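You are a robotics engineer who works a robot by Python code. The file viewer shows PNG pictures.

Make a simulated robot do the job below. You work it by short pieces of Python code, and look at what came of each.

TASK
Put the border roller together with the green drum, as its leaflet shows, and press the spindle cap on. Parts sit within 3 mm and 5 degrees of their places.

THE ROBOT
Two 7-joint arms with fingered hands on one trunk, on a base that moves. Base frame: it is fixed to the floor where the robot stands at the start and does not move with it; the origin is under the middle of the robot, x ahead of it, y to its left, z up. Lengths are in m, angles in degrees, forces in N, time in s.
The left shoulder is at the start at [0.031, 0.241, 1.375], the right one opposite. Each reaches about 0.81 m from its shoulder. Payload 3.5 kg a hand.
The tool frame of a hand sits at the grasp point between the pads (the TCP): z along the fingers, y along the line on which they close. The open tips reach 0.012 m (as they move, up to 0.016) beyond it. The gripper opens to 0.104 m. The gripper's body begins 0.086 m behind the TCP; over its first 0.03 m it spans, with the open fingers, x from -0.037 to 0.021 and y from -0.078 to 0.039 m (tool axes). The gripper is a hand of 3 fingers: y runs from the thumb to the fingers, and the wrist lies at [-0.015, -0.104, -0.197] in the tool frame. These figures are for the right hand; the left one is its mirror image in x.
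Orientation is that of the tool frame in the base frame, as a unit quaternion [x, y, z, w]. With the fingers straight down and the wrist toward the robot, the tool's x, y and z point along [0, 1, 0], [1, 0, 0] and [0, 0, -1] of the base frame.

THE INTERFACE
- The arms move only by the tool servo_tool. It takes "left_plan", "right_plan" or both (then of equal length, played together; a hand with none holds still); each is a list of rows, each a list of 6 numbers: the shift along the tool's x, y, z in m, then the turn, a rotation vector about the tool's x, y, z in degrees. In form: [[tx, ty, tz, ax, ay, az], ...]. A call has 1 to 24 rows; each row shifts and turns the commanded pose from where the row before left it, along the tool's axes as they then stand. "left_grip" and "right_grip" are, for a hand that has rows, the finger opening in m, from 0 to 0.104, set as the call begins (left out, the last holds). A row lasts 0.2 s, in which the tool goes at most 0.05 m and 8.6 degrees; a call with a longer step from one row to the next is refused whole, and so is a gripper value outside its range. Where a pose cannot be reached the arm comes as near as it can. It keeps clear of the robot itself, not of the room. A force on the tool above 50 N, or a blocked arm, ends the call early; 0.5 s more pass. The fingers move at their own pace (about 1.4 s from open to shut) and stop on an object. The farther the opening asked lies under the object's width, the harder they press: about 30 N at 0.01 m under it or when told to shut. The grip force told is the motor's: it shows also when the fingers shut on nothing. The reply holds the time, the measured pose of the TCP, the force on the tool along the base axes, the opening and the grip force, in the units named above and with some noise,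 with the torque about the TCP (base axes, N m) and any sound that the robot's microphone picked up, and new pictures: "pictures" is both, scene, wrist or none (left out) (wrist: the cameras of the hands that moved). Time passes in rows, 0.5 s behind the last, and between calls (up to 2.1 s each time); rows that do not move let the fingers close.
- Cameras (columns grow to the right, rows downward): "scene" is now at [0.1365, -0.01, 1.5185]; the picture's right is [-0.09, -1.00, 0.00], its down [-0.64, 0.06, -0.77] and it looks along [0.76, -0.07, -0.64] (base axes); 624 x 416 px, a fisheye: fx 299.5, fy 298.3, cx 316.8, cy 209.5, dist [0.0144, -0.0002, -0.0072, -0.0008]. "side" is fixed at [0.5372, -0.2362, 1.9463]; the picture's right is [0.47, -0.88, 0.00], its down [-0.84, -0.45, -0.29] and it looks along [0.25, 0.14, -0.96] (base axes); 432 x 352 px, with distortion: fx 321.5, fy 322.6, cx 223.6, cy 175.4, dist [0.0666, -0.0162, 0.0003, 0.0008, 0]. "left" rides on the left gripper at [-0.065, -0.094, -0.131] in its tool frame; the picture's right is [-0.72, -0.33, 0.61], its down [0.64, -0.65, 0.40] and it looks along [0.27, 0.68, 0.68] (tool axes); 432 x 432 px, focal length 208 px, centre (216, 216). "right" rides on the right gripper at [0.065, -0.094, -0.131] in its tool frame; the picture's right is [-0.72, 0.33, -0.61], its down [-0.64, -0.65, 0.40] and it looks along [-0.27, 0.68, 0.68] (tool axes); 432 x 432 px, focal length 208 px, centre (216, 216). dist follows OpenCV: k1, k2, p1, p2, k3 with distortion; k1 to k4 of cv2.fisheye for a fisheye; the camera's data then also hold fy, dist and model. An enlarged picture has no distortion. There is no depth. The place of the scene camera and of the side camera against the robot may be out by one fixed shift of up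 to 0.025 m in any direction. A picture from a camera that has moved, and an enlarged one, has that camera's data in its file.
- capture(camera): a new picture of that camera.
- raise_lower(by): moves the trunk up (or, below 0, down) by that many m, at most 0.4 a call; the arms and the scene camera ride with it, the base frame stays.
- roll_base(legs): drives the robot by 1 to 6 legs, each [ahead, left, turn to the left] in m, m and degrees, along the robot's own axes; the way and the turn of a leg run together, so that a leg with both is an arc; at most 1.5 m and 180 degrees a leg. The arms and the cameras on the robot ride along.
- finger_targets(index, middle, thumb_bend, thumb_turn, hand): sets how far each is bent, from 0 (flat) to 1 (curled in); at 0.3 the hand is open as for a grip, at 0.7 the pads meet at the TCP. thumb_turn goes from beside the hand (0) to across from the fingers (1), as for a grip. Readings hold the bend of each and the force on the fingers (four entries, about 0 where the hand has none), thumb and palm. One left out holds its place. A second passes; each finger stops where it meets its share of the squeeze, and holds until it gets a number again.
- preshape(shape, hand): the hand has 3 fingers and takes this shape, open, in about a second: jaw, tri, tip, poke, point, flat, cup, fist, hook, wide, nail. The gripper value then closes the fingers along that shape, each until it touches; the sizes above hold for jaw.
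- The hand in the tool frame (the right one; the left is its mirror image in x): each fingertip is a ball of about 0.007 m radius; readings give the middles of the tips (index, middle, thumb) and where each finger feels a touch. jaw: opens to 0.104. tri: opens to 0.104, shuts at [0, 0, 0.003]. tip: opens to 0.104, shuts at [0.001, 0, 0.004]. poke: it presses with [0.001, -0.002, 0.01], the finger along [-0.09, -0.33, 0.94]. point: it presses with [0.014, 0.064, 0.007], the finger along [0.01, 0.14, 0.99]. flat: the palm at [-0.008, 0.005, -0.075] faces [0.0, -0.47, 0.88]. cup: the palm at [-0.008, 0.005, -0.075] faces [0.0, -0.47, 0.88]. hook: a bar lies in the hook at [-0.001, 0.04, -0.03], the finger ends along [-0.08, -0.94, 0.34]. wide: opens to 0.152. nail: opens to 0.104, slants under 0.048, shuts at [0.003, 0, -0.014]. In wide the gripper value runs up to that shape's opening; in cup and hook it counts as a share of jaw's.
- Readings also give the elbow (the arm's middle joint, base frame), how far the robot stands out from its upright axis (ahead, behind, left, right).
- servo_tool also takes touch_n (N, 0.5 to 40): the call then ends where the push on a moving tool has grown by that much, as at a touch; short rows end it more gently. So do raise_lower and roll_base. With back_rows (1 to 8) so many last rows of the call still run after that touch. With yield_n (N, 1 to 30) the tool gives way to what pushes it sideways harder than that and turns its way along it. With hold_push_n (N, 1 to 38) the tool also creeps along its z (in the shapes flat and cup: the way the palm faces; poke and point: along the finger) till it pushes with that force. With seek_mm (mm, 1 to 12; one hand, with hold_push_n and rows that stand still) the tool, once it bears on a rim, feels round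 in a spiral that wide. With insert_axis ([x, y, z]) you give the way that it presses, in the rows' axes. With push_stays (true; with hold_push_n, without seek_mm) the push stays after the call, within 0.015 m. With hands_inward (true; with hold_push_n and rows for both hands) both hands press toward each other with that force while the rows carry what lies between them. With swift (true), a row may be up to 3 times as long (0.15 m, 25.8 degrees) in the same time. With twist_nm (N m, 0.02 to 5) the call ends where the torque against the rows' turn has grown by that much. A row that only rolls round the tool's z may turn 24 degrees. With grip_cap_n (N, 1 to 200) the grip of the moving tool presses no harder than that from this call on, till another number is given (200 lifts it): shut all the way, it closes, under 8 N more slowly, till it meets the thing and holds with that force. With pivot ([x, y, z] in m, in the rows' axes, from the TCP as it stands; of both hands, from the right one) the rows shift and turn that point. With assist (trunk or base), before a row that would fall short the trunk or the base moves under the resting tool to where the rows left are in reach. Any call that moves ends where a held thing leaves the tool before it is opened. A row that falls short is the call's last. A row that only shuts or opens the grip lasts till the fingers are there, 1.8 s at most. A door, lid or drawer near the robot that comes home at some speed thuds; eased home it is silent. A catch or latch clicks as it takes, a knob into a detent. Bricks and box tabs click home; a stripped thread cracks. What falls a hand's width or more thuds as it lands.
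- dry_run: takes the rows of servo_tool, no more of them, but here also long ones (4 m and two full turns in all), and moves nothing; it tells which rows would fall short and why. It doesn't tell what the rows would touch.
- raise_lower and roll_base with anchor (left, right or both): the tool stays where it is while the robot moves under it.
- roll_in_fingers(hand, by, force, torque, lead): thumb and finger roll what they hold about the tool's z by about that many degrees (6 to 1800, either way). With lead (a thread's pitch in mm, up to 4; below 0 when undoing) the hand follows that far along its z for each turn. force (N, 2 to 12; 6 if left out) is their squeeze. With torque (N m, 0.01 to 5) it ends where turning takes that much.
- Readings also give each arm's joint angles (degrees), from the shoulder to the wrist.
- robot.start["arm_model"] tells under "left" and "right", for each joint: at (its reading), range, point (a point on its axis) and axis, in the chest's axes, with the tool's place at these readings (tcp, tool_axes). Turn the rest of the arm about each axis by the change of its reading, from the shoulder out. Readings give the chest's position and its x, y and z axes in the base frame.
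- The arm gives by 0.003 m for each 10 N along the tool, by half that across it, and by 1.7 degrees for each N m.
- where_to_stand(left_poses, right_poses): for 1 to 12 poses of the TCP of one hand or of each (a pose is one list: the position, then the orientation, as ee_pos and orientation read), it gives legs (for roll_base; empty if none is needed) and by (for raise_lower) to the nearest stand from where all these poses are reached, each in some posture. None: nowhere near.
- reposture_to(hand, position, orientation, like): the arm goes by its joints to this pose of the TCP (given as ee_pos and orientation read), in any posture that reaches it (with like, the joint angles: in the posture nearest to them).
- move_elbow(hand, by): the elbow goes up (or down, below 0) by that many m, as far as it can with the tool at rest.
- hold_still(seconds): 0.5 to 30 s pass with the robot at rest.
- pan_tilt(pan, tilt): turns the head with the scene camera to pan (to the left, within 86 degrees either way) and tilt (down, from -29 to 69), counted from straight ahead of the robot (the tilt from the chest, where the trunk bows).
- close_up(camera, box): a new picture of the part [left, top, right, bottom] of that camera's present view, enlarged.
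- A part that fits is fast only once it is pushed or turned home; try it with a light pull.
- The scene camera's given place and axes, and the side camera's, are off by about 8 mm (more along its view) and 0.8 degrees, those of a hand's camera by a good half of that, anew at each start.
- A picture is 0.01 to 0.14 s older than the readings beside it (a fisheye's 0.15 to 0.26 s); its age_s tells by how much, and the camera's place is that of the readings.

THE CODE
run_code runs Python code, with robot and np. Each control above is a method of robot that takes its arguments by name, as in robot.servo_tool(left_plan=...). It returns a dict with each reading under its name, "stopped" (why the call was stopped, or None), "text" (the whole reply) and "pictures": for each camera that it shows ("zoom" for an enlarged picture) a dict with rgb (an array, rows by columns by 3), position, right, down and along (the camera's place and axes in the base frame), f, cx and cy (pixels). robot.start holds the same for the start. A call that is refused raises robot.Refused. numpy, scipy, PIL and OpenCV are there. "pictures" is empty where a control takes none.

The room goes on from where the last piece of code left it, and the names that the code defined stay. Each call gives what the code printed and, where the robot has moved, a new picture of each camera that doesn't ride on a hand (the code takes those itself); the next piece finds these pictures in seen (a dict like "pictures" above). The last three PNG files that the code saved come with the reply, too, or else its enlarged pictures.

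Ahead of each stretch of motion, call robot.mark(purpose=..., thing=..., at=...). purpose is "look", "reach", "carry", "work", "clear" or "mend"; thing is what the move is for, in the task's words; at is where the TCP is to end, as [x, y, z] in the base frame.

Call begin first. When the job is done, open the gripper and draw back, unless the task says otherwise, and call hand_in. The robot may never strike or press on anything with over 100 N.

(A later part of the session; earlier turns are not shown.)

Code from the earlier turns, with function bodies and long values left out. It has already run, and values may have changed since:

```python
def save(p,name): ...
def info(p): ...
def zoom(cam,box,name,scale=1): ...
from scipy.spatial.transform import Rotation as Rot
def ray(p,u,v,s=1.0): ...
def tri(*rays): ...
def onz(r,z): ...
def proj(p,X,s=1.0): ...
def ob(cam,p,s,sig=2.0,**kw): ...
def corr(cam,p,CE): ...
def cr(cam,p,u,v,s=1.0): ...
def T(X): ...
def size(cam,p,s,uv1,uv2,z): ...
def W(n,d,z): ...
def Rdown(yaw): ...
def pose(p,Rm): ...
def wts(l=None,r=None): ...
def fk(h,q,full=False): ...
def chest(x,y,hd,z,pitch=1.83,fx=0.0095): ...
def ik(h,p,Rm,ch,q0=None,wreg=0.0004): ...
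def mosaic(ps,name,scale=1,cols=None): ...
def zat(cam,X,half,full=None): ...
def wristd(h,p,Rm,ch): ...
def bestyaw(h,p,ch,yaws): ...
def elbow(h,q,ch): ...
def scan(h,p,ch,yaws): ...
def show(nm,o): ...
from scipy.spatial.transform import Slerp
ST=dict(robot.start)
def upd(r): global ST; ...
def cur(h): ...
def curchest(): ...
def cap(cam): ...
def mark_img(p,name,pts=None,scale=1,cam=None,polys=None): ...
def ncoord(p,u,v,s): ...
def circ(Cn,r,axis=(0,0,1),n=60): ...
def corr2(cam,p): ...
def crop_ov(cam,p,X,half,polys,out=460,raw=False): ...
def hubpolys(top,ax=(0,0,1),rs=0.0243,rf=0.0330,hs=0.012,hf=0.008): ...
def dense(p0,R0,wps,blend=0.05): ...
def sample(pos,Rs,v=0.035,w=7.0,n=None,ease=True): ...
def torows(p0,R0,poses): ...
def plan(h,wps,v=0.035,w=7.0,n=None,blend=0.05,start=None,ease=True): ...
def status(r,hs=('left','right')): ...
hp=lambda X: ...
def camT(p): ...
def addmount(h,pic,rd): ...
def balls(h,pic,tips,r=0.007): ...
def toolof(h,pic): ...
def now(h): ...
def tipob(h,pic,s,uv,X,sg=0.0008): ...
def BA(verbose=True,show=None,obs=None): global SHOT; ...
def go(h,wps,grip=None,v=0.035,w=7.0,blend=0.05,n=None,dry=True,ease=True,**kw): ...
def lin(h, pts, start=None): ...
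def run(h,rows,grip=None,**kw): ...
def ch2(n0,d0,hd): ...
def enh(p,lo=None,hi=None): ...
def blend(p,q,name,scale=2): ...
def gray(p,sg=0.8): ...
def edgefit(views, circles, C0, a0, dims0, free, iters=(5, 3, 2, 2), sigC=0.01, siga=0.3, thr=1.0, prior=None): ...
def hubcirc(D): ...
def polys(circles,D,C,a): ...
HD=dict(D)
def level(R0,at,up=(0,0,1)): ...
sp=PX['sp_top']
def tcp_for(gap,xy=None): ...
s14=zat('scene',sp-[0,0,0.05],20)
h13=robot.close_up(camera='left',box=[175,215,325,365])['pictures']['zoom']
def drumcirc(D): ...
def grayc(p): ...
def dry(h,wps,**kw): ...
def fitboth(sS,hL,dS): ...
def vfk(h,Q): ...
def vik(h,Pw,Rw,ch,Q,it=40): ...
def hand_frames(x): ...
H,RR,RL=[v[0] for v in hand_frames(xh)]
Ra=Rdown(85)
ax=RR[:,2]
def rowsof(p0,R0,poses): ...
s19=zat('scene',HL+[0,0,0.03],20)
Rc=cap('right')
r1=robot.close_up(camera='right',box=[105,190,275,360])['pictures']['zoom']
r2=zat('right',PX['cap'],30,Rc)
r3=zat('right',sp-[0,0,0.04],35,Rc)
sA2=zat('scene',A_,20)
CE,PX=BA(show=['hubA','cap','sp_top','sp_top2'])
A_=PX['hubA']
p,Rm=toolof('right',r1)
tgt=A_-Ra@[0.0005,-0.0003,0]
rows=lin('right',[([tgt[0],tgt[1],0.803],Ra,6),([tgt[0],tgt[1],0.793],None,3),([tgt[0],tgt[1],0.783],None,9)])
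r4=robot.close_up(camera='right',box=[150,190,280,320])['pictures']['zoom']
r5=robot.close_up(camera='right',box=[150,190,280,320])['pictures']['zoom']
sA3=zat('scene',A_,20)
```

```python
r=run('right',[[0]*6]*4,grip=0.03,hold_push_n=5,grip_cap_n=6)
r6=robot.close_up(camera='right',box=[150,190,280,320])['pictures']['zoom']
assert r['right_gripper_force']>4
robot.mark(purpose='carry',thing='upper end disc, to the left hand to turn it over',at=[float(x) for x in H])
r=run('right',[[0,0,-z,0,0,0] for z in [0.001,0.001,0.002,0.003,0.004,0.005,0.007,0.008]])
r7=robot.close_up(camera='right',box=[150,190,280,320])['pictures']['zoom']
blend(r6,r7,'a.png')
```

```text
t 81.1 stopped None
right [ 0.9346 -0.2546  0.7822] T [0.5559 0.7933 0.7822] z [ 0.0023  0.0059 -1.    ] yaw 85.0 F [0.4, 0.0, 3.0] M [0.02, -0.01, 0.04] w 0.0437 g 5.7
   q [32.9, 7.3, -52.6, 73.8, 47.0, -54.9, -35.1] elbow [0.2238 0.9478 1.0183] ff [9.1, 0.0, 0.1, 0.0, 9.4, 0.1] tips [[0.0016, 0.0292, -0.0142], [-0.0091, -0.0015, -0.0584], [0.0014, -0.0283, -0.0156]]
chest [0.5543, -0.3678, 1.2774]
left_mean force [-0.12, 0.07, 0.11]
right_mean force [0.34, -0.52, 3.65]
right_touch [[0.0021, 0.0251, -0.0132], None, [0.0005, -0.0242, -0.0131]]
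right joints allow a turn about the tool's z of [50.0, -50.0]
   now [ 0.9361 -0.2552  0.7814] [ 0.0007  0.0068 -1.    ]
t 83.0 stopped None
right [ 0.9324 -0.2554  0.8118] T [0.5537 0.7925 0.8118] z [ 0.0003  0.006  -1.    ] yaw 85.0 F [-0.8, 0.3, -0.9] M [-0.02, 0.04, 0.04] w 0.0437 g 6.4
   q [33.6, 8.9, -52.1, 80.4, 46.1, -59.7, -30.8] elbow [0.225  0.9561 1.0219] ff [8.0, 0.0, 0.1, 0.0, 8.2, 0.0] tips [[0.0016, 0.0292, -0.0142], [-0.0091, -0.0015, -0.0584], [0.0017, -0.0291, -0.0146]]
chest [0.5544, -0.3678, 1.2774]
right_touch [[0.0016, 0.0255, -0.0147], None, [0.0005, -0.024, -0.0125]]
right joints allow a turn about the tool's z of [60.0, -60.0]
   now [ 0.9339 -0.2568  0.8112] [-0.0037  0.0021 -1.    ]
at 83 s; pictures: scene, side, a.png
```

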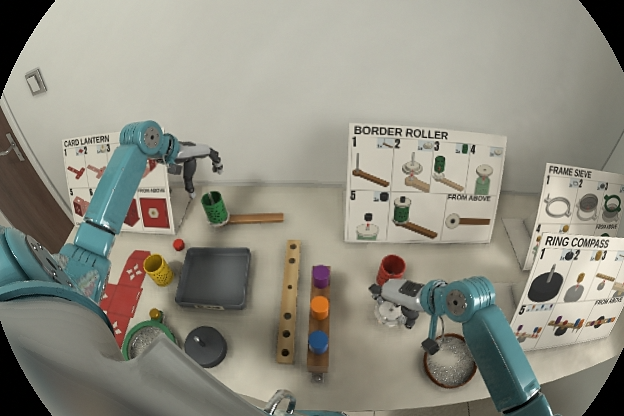

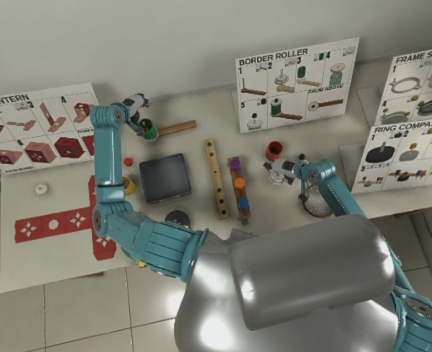

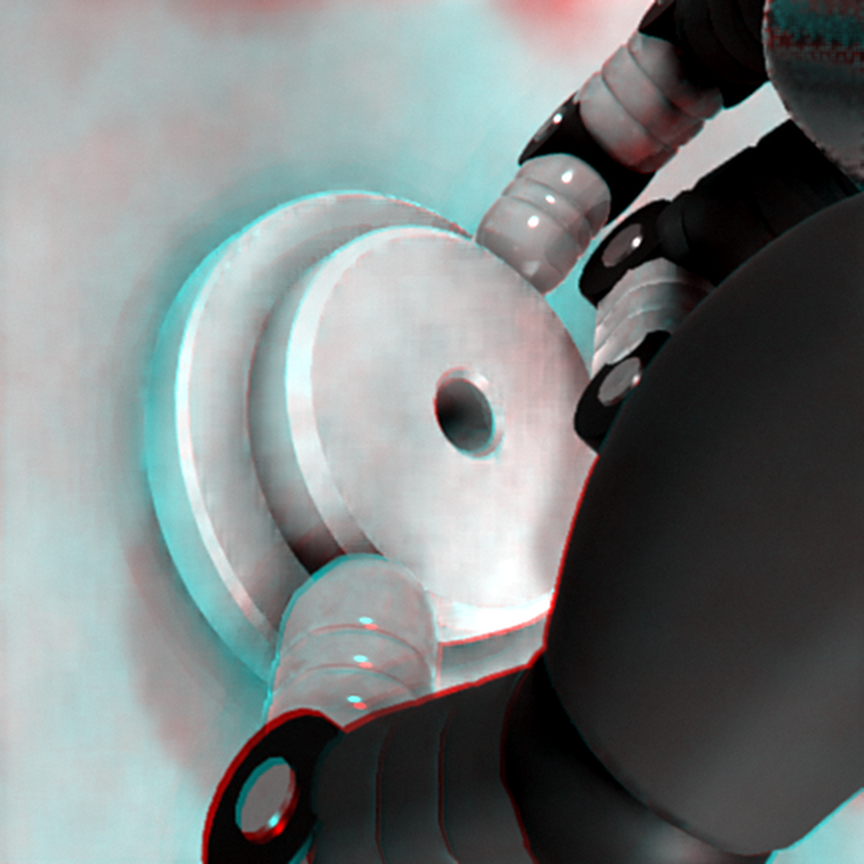

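```python
def go2(wl,wr,gl=None,gr=None,v=0.035,w=6.5,blend=0.05,**kw):
    sl,sr=now('left'),now('right')
    n=max(len(plan('left',wl,v=v,w=w,blend=blend,start=sl)[0]),len(plan('right',wr,v=v,w=w,blend=blend,start=sr)[0]))
    rl,pl=plan('left',wl,v=v,w=w,blend=blend,start=sl,n=n); rr,pr=plan('right',wr,v=v,w=w,blend=blend,start=sr,n=n)
    t=robot.dry_run(left_plan=rl,right_plan=rr)['text']
    if not t.startswith('every row'): print(t); raise Exception('dry run')
    args=dict(left_plan=rl,right_plan=rr)
    if gl is not None: args['left_grip']=gl
    if gr is not None: args['right_grip']=gr
    r=upd(robot.servo_tool(**args,**kw)); status(r)
    for h,wp in(('left',wl),('right',wr)):
        p,Rm=now(h); print(h,'now',p,'err',p-np.array(wp[-1][0]),'rot err',np.degrees(Rot.from_matrix(Rm@wp[-1][1].T).as_rotvec()).round(2),'rows',n)
    return r
def sl(R0,R1,t): return Slerp([0,1],Rot.from_matrix([R0,R1]))(t).as_matrix()
pL,R_L=now('left'); pR,R_R=now('right')
wr=[(pR+[0,0,0.09],R_R),(H,RR)]
wl=[(pL+[0,0,0.03],R_L),(H+0.11*ax+[0,0,-0.01],sl(R_L,RL,0.9)),(H+0.05*ax,RL)]
r=go2(wl,wr,gl=0.085,v=0.03,w=6.5)
s20=zat('scene',H,30); r8=robot.close_up(camera='right',box=[150,190,280,320])['pictures']['zoom']; h20=robot.close_up(camera='left',box=[160,190,330,360])['pictures']['zoom']
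mark_img(s20,'a.png',None,1.5); blend(r7,r8,'b.png'); mark_img(h20,'c.png',None,2)
```

```text
t 87.1 stopped None
left [ 0.961  -0.1623  1.0874] T [0.6352 0.7392 1.0874] z [-0.1237 -0.991   0.0512] yaw -8.2 F [-0.2, 1.0, 0.1] M [0.0, 0.03, 0.01] w 0.085 g 0.1
   q [22.5, 12.0, 8.3, 96.1, 87.0, -85.4, 44.6] elbow [0.4587 0.4357 1.0043] ff [0.1, 0.1, 0.0, 0.1, 0.0, 0.1] tips [[-0.0069, 0.0495, 0.0037], [0.0107, 0.049, 0.0041], [-0.0001, -0.0497, 0.0034]]
right [ 0.9536 -0.2089  1.0905] T [0.5997 0.7703 1.0905] z [ 0.1264  0.9906 -0.052 ] yaw 0.1 F [0.0, -0.6, -1.1] M [0.02, -0.02, 0.01] w 0.0435 g 5.9
   q [9.8, -4.6, -21.5, 93.2, 125.6, -39.0, -89.2] elbow [0.1572 0.8526 0.9812] ff [6.4, 0.0, 0.0, 0.0, 6.7, 0.0] tips [[0.0009, 0.0296, -0.0143], [-0.0091, -0.0015, -0.0584], [0.0004, -0.029, -0.0154]]
chest [0.5557, -0.3666, 1.2785]
right_touch [[0.001, 0.0246, -0.0151], None, [0.0007, -0.0237, -0.0142]]
left joints allow a turn about the tool's z of [100.0, -110.0]
right joints allow a turn about the tool's z of [80.0, -150.0]
left now [ 0.9614 -0.161   1.0877] err [0.0014 0.     0.0003] rot err [-0.03 -0.17  0.01] rows 18
right now [ 0.9544 -0.2096  1.0901] err [0.0007 0.001  0.0001] rot err [-0.08  0.15 -0.07] rows 18
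at 87 s; pictures: scene, side, a.png, b.png, c.png
```

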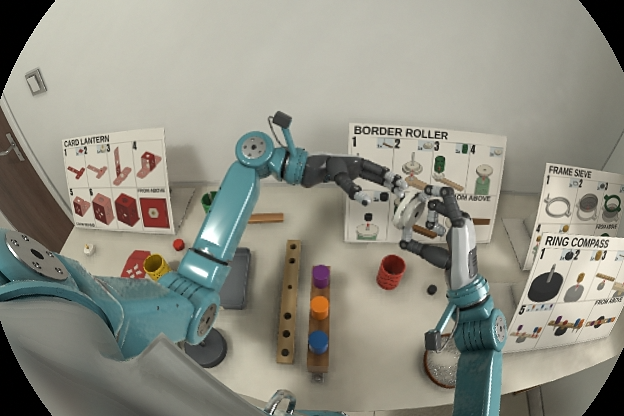

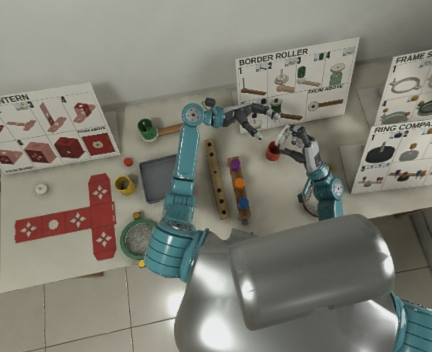

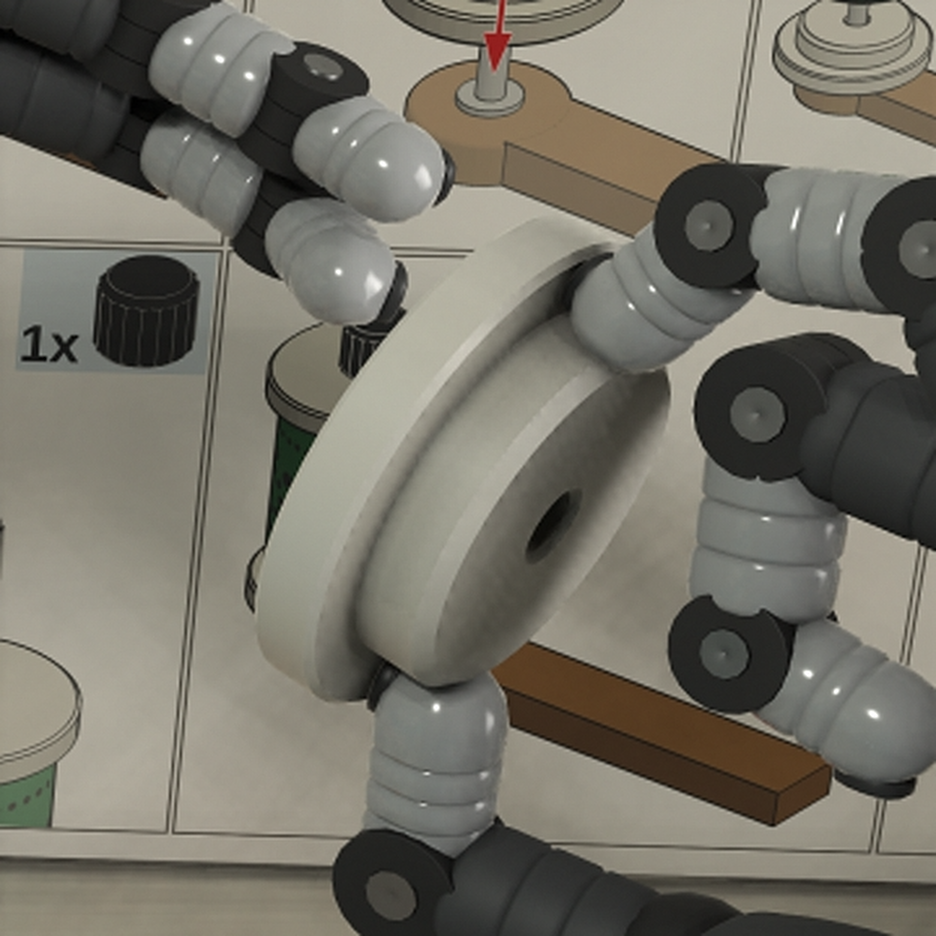

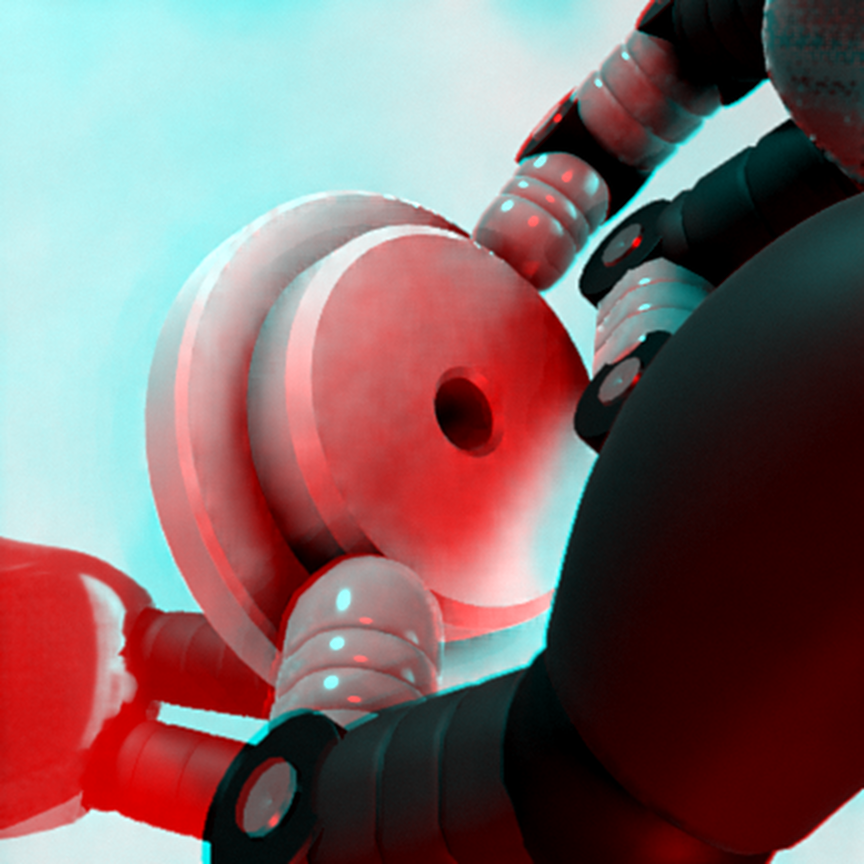

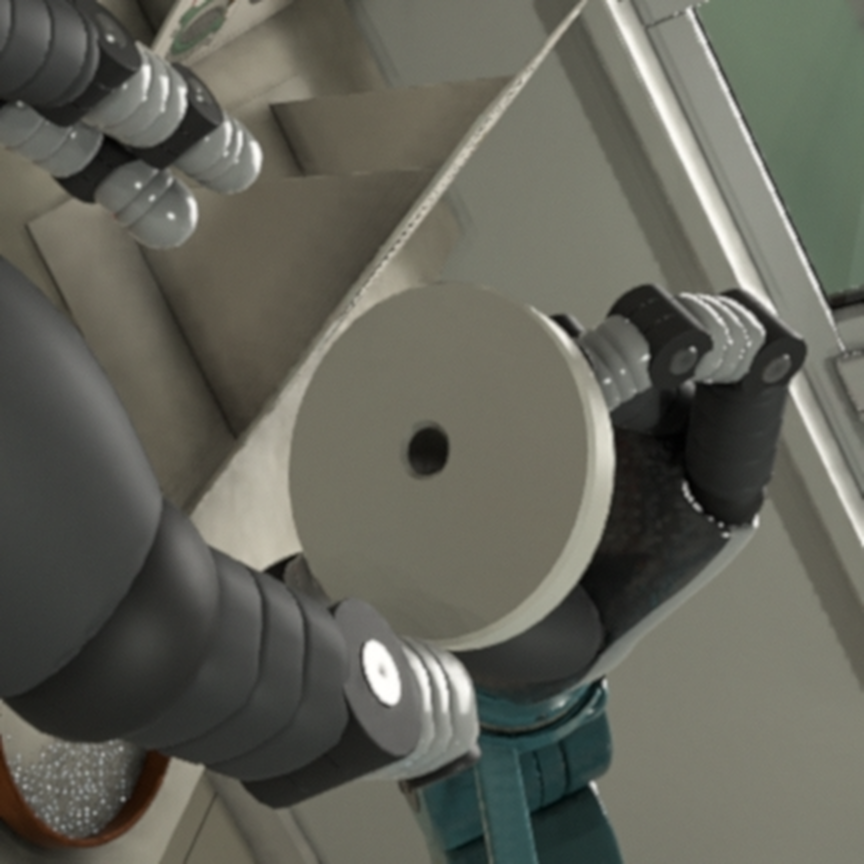

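```python
pR,R_R=toolof('right',r8); pL,R_L=toolof('left',h20)
C0=pR+R_R@[0.001,0.0003,-0.018]; a0=-R_R[:,2]
views=[(corr2('right',r8),gray(r8),1,None)]
C1,a1,_=edgefit(views,hubcirc,C0,a0,HD,[],iters=(8,5,3,2)); print('right cam: tool',R_R.T@(C1-pR),R_R.T@a1)
def flatcirc(D): return [(D['rf'],0,'all'),(D['rh'],0,'all'),(D['rf'],D['hf']-D['cf'],'front')]
F1=C1-a1*0.0178; print('flat centre in left tool (by right cam)',R_L.T@(F1-pL),R_L.T@(-a1))
F2,a2,_=edgefit([(corr2('left',h20),gray(h20),1,None)],flatcirc,F1,-a1,HD,[],iters=(10,6,3,2)); print('by left cam',R_L.T@(F2-pL),R_L.T@a2)
C3,a3,_=edgefit([(corr2('scene',s20),gray(s20),1,None)],hubcirc,C1,a1,HD,[],iters=(12,8,4,2)); F3=C3-a3*0.0178; print('by scene',R_L.T@(F3-pL),R_L.T@(-a3))
mosaic([crop_ov('left',h20,F2,110,polys(flatcirc,HD,F2,a2),690),crop_ov('scene',s20,C3,290,polys(hubcirc,HD,C3,a3)+balls('left',h20,ST['left_fingertips'][:0]),690)],'m.png')
```

```text
n 286 med 0.23 {'rs': np.float64(0.0243), 'c': np.float64(0.0021), 'cr': np.float64(0.002), 'rh': np.float64(0.0054), 'rf': np.float64(0.0327), 'cf': np.float64(0.001), 'hs': np.float64(0.0098), 'hf': np.float64(0.0079)}
right cam: tool [ 0.0012  0.0002 -0.0165] [-0.0113  0.0092 -0.9999]
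flat centre in left tool (by right cam) [ 0.0003 -0.0021  0.0478] [ 0.0099 -0.0101 -0.9999]
n 184 med 0.26 {'rs': np.float64(0.0243), 'c': np.float64(0.0021), 'cr': np.float64(0.002), 'rh': np.float64(0.0054), 'rf': np.float64(0.0327), 'cf': np.float64(0.001), 'hs': np.float64(0.0098), 'hf': np.float64(0.0079)}
by left cam [-0.0004 -0.0038  0.0427] [ 0.0113  0.006  -0.9999]
n 332 med 0.25 {'rs': np.float64(0.0243), 'c': np.float64(0.0021), 'cr': np.float64(0.002), 'rh': np.float64(0.0054), 'rf': np.float64(0.0327), 'cf': np.float64(0.001), 'hs': np.float64(0.0098), 'hf': np.float64(0.0079)}
by scene [-0.003  -0.0059  0.0485] [ 0.0079 -0.002  -1.    ]
at 87 s; pictures: m.png
```

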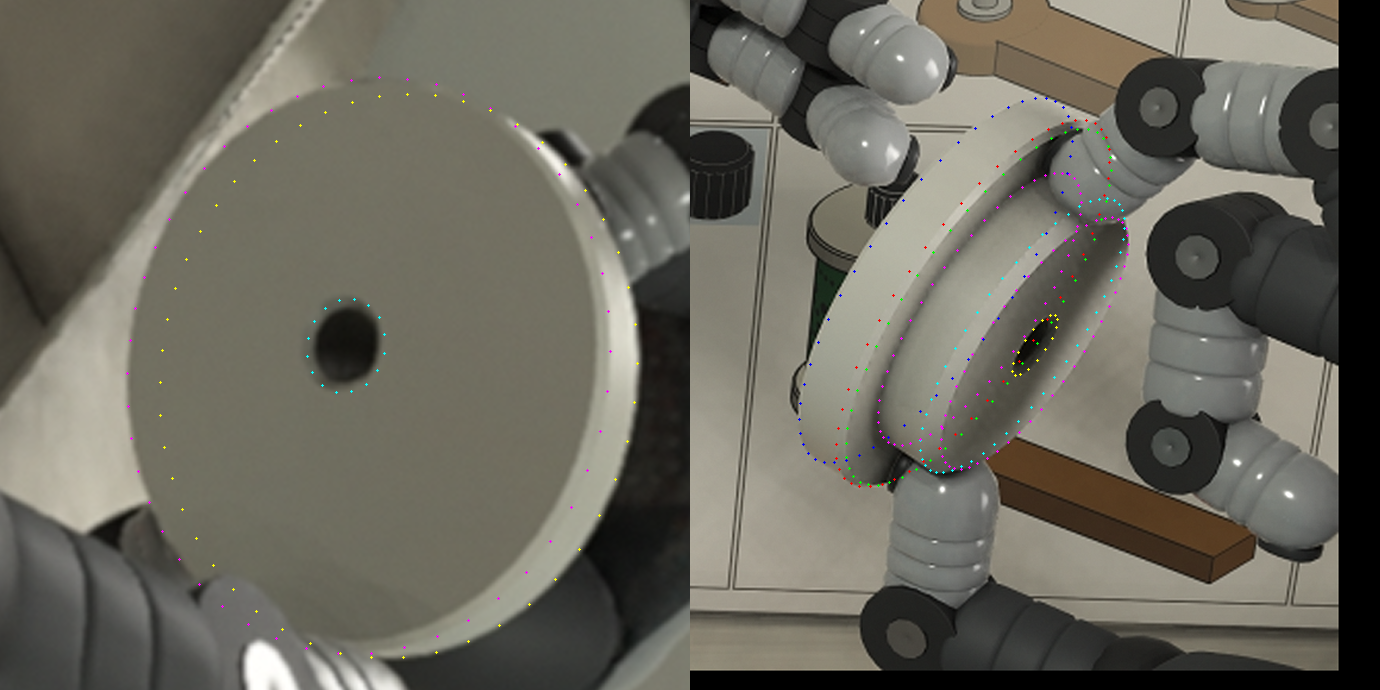

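```python
def flatcirc(D): return [(D['rf']-D['cf'],0,'all'),(D['rf'],D['cf'],'wide'),(D['rh'],0,'all'),(D['rf'],D['hf']-D['cf'],'front')]
h21=robot.close_up(camera='left',box=[205,235,295,325])['pictures']['zoom']
F2,a2,_=edgefit([(corr2('left',h21),gray(h21),1,None)],flatcirc,F1,-a1,HD,[],iters=(14,8,4,2),thr=0.7); print('by left cam',R_L.T@(F2-pL),R_L.T@a2)
mosaic([crop_ov('left',h21,F2,210,polys(flatcirc,HD,F2,a2),900)],'m.png')
```

```text
n 245 med 0.46 {'rs': np.float64(0.0243), 'c': np.float64(0.0021), 'cr': np.float64(0.002), 'rh': np.float64(0.0054), 'rf': np.float64(0.0327), 'cf': np.float64(0.001), 'hs': np.float64(0.0098), 'hf': np.float64(0.0079)}
by left cam [-0.0006 -0.0041  0.041 ] [ 0.0103  0.0109 -0.9999]
at 87 s; pictures: m.png
```

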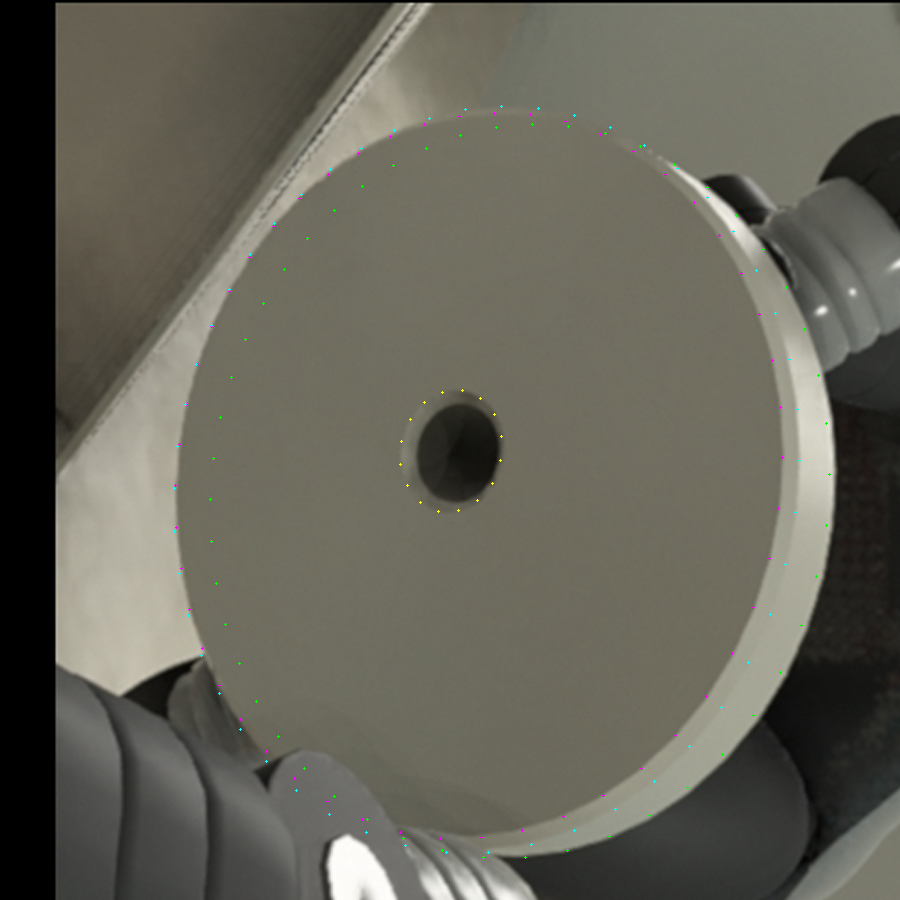

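```python
s21=robot.close_up(camera='scene',box=[345,165,445,265])['pictures']['zoom']; d8=zat('side',H+0.02*ax,20)
def balls2(cam,pic,p,Rm,tips,r=0.007):
    q=corr2(cam,pic); return [circ(p+Rm@np.array(t),r,p+Rm@np.array(t)-q['position'],30) for t in tips]
for cam,pic,nm,s in[('scene',s21,'a.png',1.6),('side',d8,'b.png',2.2)]:
    mark_img(pic,nm,None,s,cam,polys=balls2(cam,pic,pL,R_L,ST['left_fingertips'])+balls2(cam,pic,pR,R_R,ST['right_fingertips'])+[circ(F1-a1*-0.001,0.0327,a1)])
mark_img(h20,'c.png',None,2.2,'left',polys=balls2('left',h20,pL,R_L,ST['left_fingertips'])+balls2('left',h20,pR,R_R,ST['right_fingertips'])+[circ(F1,0.0317,a1)])
```

```text
at 87 s; pictures: a.png, b.png, c.png
```

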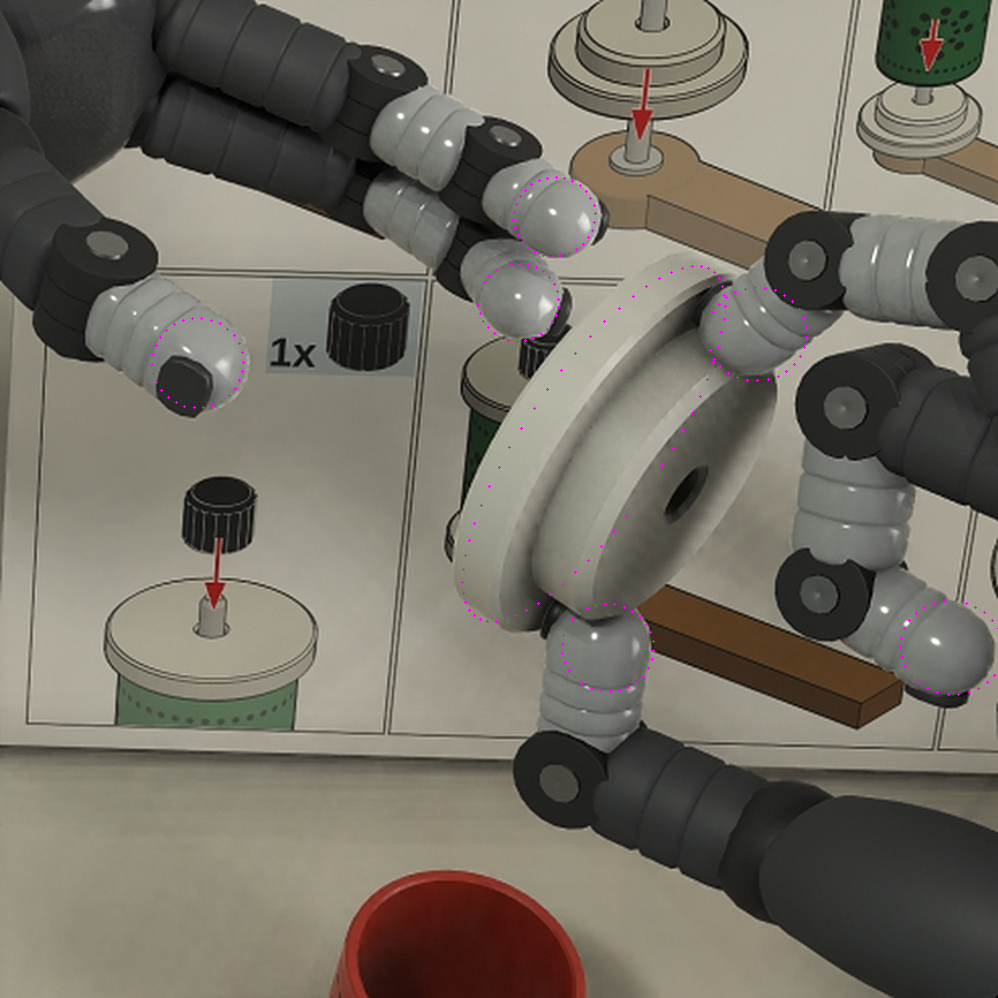

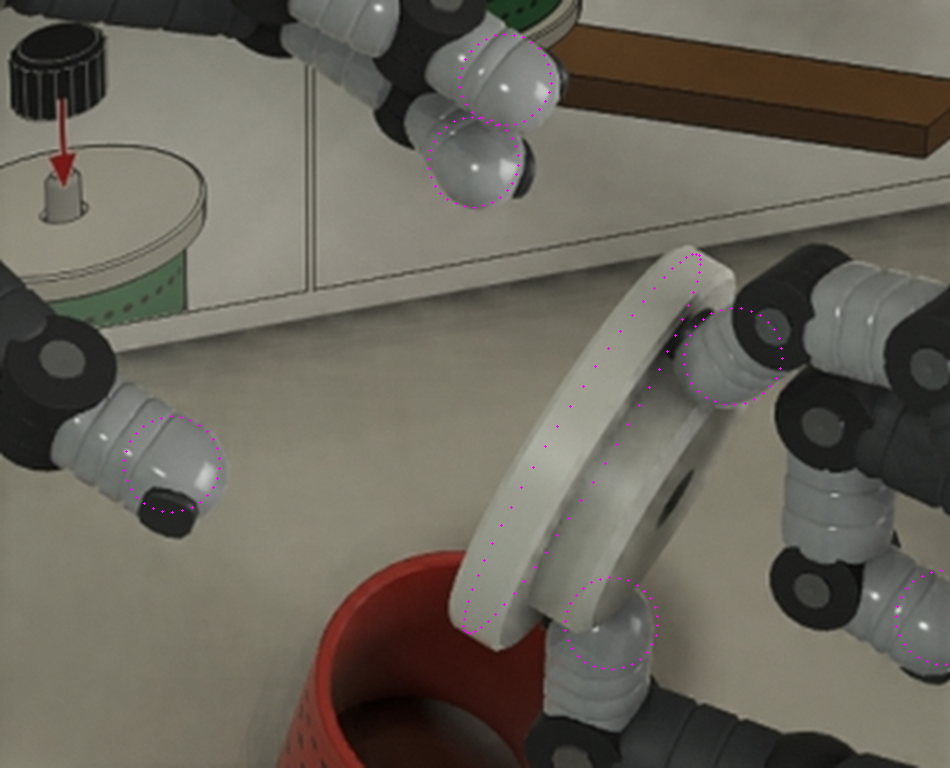

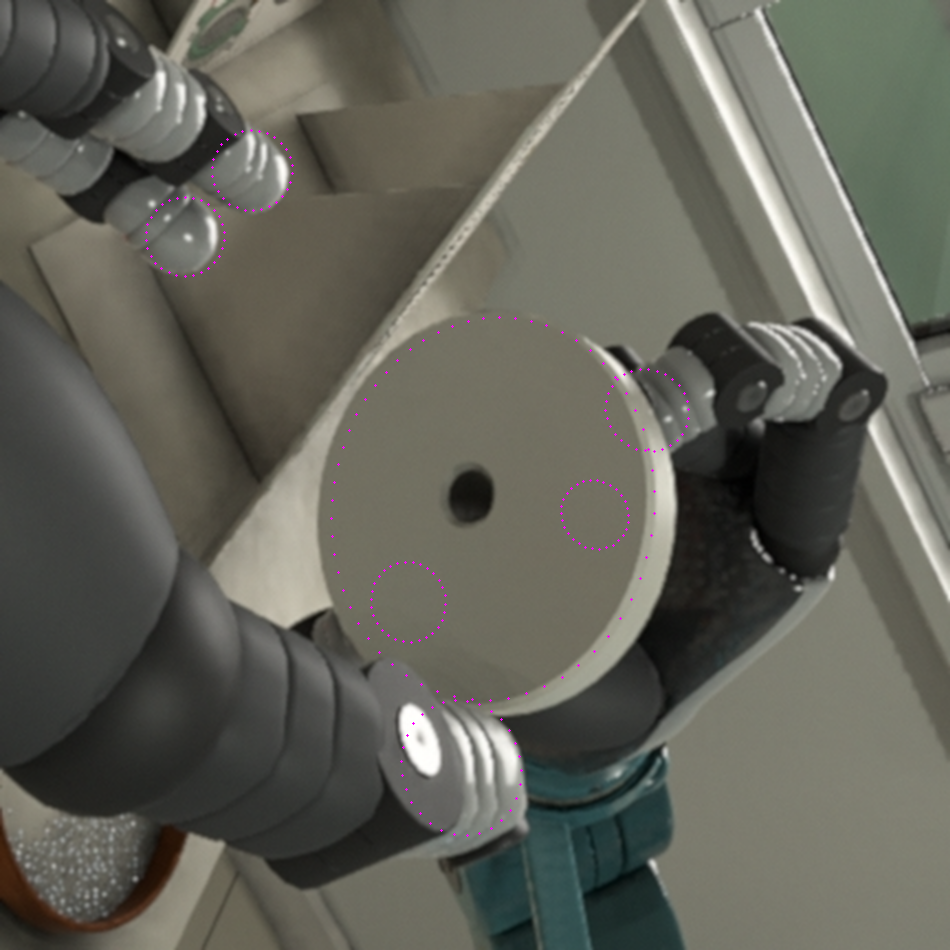

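```python
HD2=dict(HD); HD2['hf']=0.009
F2,a2,D2=edgefit([(corr2('left',h21),gray(h21),1,None)],flatcirc,F1+a1*-0.002,-a1,HD2,['hf','cf'],iters=(10,6,3,2),thr=0.7); print('by left cam',R_L.T@(F2-pL),R_L.T@a2)
cL=corr2('left',h21)['position']; dv_=R_L.T@(F2-cL); o_=R_L.T@(cL-pL); Ft=o_+dv_*(0.045-o_[2])/dv_[2]; print('on z=.045',Ft)
Ft=np.array([(Ft[0]+0.0003)/2,(Ft[1]-0.0021)/2,0.045]); Fw=pL+R_L@Ft
RL2=level(R_L,np.array([0,0,1.]),up=a1)
tg=Fw-RL2@[0.0013,0,-0.0008]
robot.mark(purpose='reach',thing='upper end disc, by its flange',at=[float(x) for x in tg])
r=go('left',[(tg,RL2)],grip=0.078,v=0.012,touch_n=4)
s22=robot.close_up(camera='scene',box=[365,165,445,245])['pictures']['zoom']; d9=zat('side',H,20)
pL,R_L=now('left'); pR,R_R=now('right')
for cam,pic,nm,s in[('scene',s22,'a.png',1.6),('side',d9,'b.png',2.2)]:
    mark_img(pic,nm,None,s,cam,polys=[circ(pL+R_L@[0.0013,0,0.0036],0.0327,R_L[:,2],90)]+balls2(cam,pic,pL,R_L,ST['left_fingertips']))
h22=robot.close_up(camera='left',box=[150,190,300,340])['pictures']['zoom']; mark_img(h22,'c.png',None,2,'left',polys=[circ(pL+R_L@[0.0013,0,-0.0008],0.0317,R_L[:,2],90)])
```

```text
n 246 med 0.31 {'rs': np.float64(0.0243), 'c': np.float64(0.0021), 'cr': np.float64(0.002), 'rh': np.float64(0.0054), 'rf': np.float64(0.0327), 'cf': np.float64(0.0), 'hs': np.float64(0.0098), 'hf': np.float64(0.01)}
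by left cam [ 0.0006 -0.0025  0.0439] [ 0.0232  0.03   -0.9993]
on z=.045 [ 0.001  -0.0019  0.045 ]
t 89.4 stopped None
left [ 0.9538 -0.2068  1.0921] T [0.6012 0.7688 1.0921] z [-0.1146 -0.9918  0.0561] yaw -7.8 F [0.5, -0.3, 0.3] M [0.0, 0.01, -0.01] w 0.0794 g 0.0
   q [18.8, 11.4, 2.1, 103.2, 84.8, -78.5, 49.2] elbow [0.4431 0.4321 0.9947] ff [0.0, 0.0, 0.0, 0.0, 0.1, 0.1] tips [[-0.0057, 0.0462, 0.0034], [0.0098, 0.0467, 0.0041], [0.0, -0.0467, 0.0022]]
chest [0.5554, -0.3667, 1.2789]
right_touch [[0.0018, 0.025, -0.0143], None, [0.0018, -0.0238, -0.0142]]
left joints allow a turn about the tool's z of [110.0, -130.0]
   now [ 0.9523 -0.2063  1.0907] err [-0.0017 -0.0002 -0.0007] rot err [ 0.03  0.31 -0.22] rows 6
at 89 s; pictures: scene, side, a.png, b.png, c.png
```

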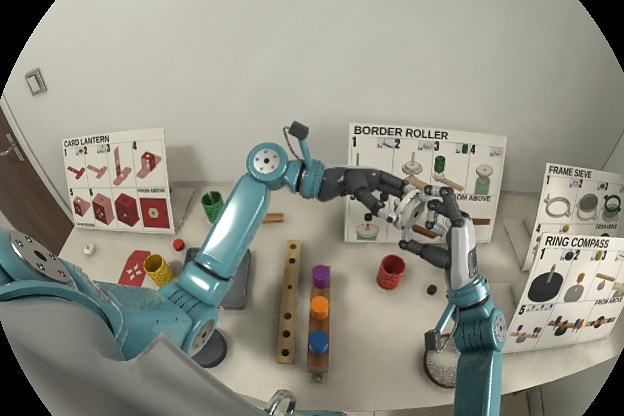

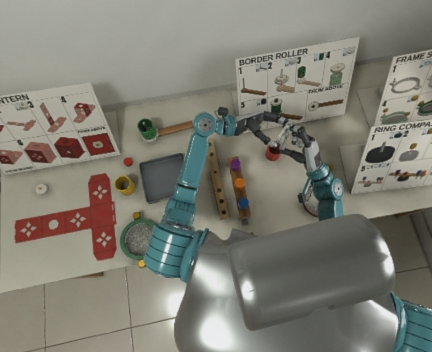

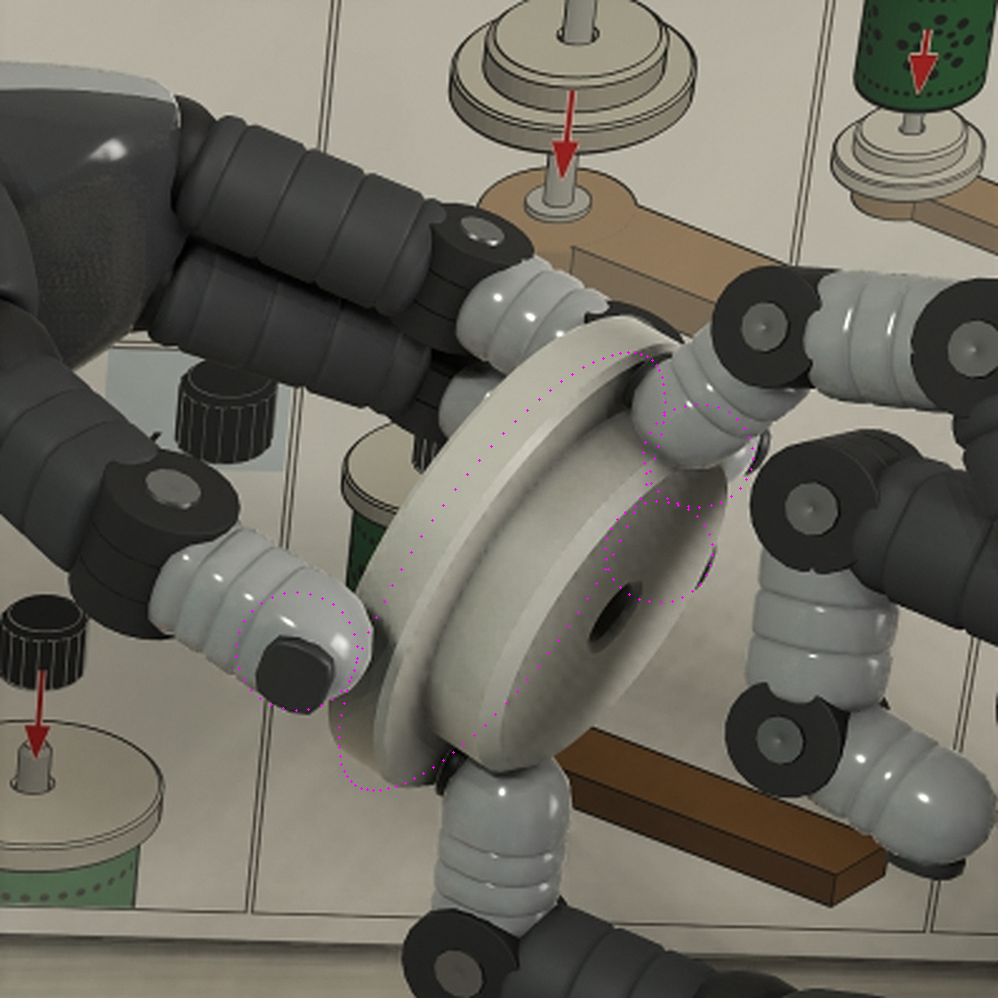

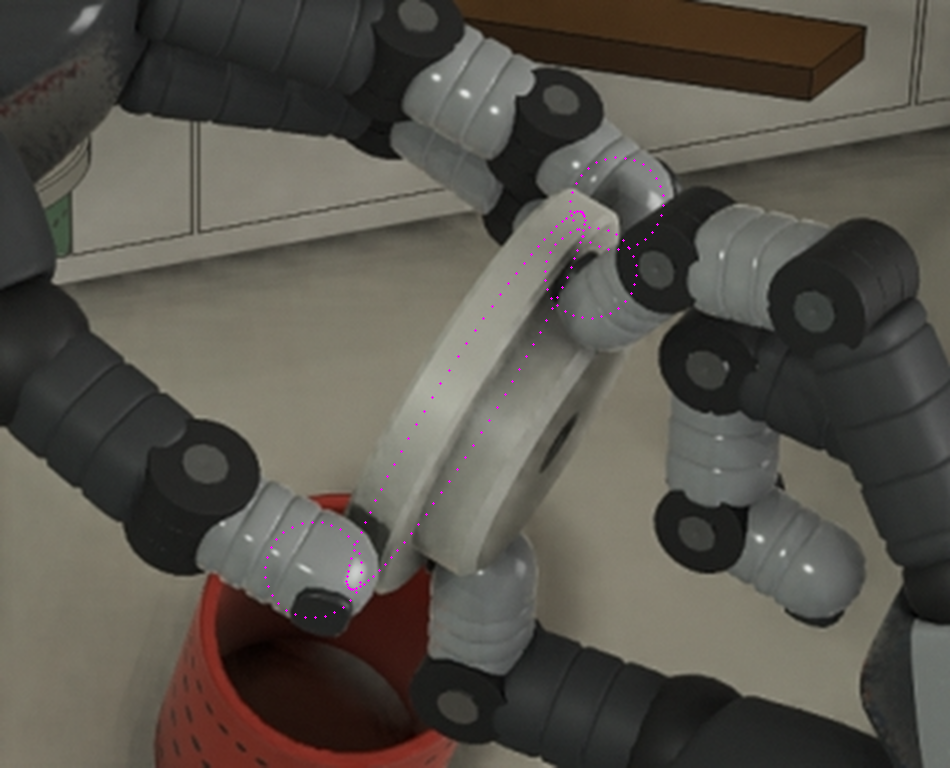

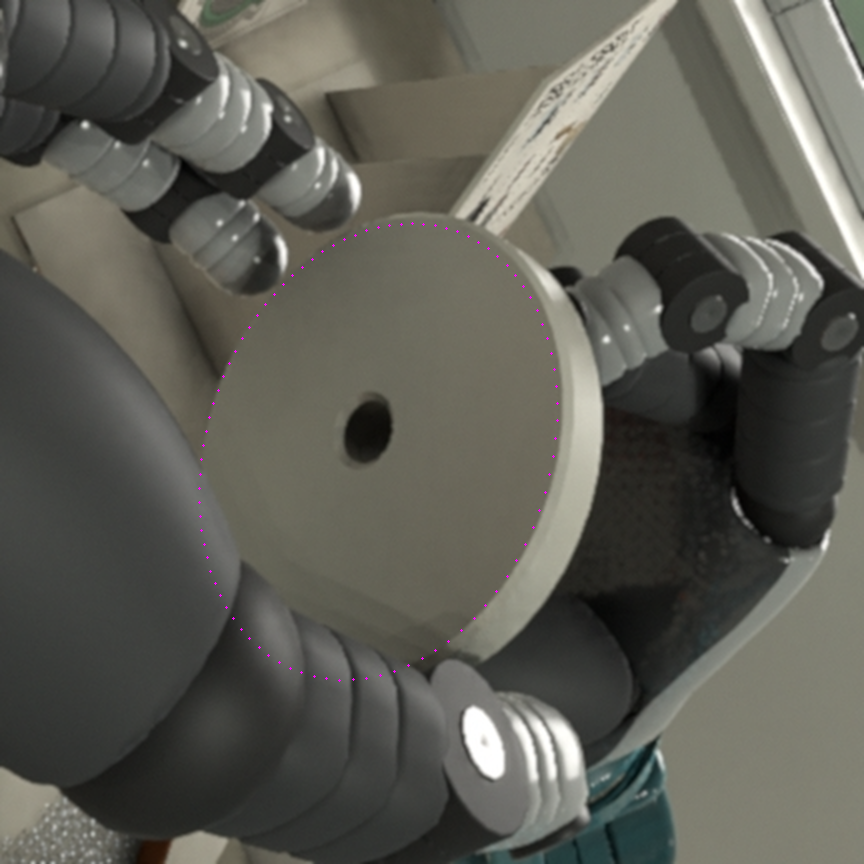

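```python
r=run('left',[[-0.0006,0.0006,0,0,0,0]]+[[0]*6]*3,grip=0.05,grip_cap_n=11); status(r,['right'])
s22=robot.close_up(camera='scene',box=[365,165,445,245])['pictures']['zoom']; d9=zat('side',H,20)
h23=robot.close_up(camera='left',box=[150,190,300,340])['pictures']['zoom']
mark_img(d9,'a.png',None,2); blend(h22,h23,'b.png')
```

```text
t 91.0 stopped None
left [ 0.9538 -0.2068  1.0921] T [0.6012 0.7688 1.0921] z [-0.112  -0.9919  0.0595] yaw -7.7 F [0.0, -0.7, -1.0] M [0.0, 0.0, 0.02] w 0.0597 g 11.1
   q [18.9, 11.4, 2.1, 103.2, 84.8, -78.5, 49.1] elbow [0.4448 0.4337 0.9992] ff [6.0, 4.3, 0.0, 0.0, 9.8, 0.0] tips [[-0.0054, 0.0364, 0.0036], [0.0109, 0.0354, 0.0036], [0.0, -0.038, 0.003]]
chest [0.5554, -0.3667, 1.2789]
left_mean force [0.5, -0.55, -0.01]
left_touch [[-0.0049, 0.032, 0.0041], [0.009, 0.031, 0.0039], [-0.0004, -0.0335, 0.0027]]
right_mean force [-0.21, 0.52, -0.54]
right_touch [[0.002, 0.0255, -0.0137], None, [-0.0001, -0.0236, -0.0143]]
left joints allow a turn about the tool's z of [110.0, -130.0]
   now [ 0.9523 -0.2064  1.0907] [-0.1163 -0.9915  0.0584]
t 91.0 stopped None
right [ 0.9535 -0.2087  1.0904] T [0.5998 0.7701 1.0904] z [ 0.1286  0.9902 -0.0553] yaw 0.4 F [-0.7, 0.2, -0.7] M [0.04, 0.02, 0.03] w 0.0435 g 5.6
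   q [9.8, -4.6, -21.5, 93.1, 125.5, -39.1, -89.2] elbow [0.1572 0.8526 0.9812] ff [6.5, 0.0, 0.0, 0.0, 7.1, 0.1] tips [[0.0009, 0.0296, -0.0143], [-0.0091, -0.0015, -0.0584], [0.0004, -0.029, -0.0154]]
chest [0.5554, -0.3667, 1.2789]
left_mean force [0.5, -0.55, -0.01]
left_touch [[-0.0049, 0.032, 0.0041], [0.009, 0.031, 0.0039], [-0.0004, -0.0335, 0.0027]]
right_mean force [-0.21, 0.52, -0.54]
right_touch [[0.002, 0.0255, -0.0137], None, [-0.0001, -0.0236, -0.0143]]
left joints allow a turn about the tool's z of [110.0, -130.0]
at 91 s; pictures: scene, side, a.png, b.png
```

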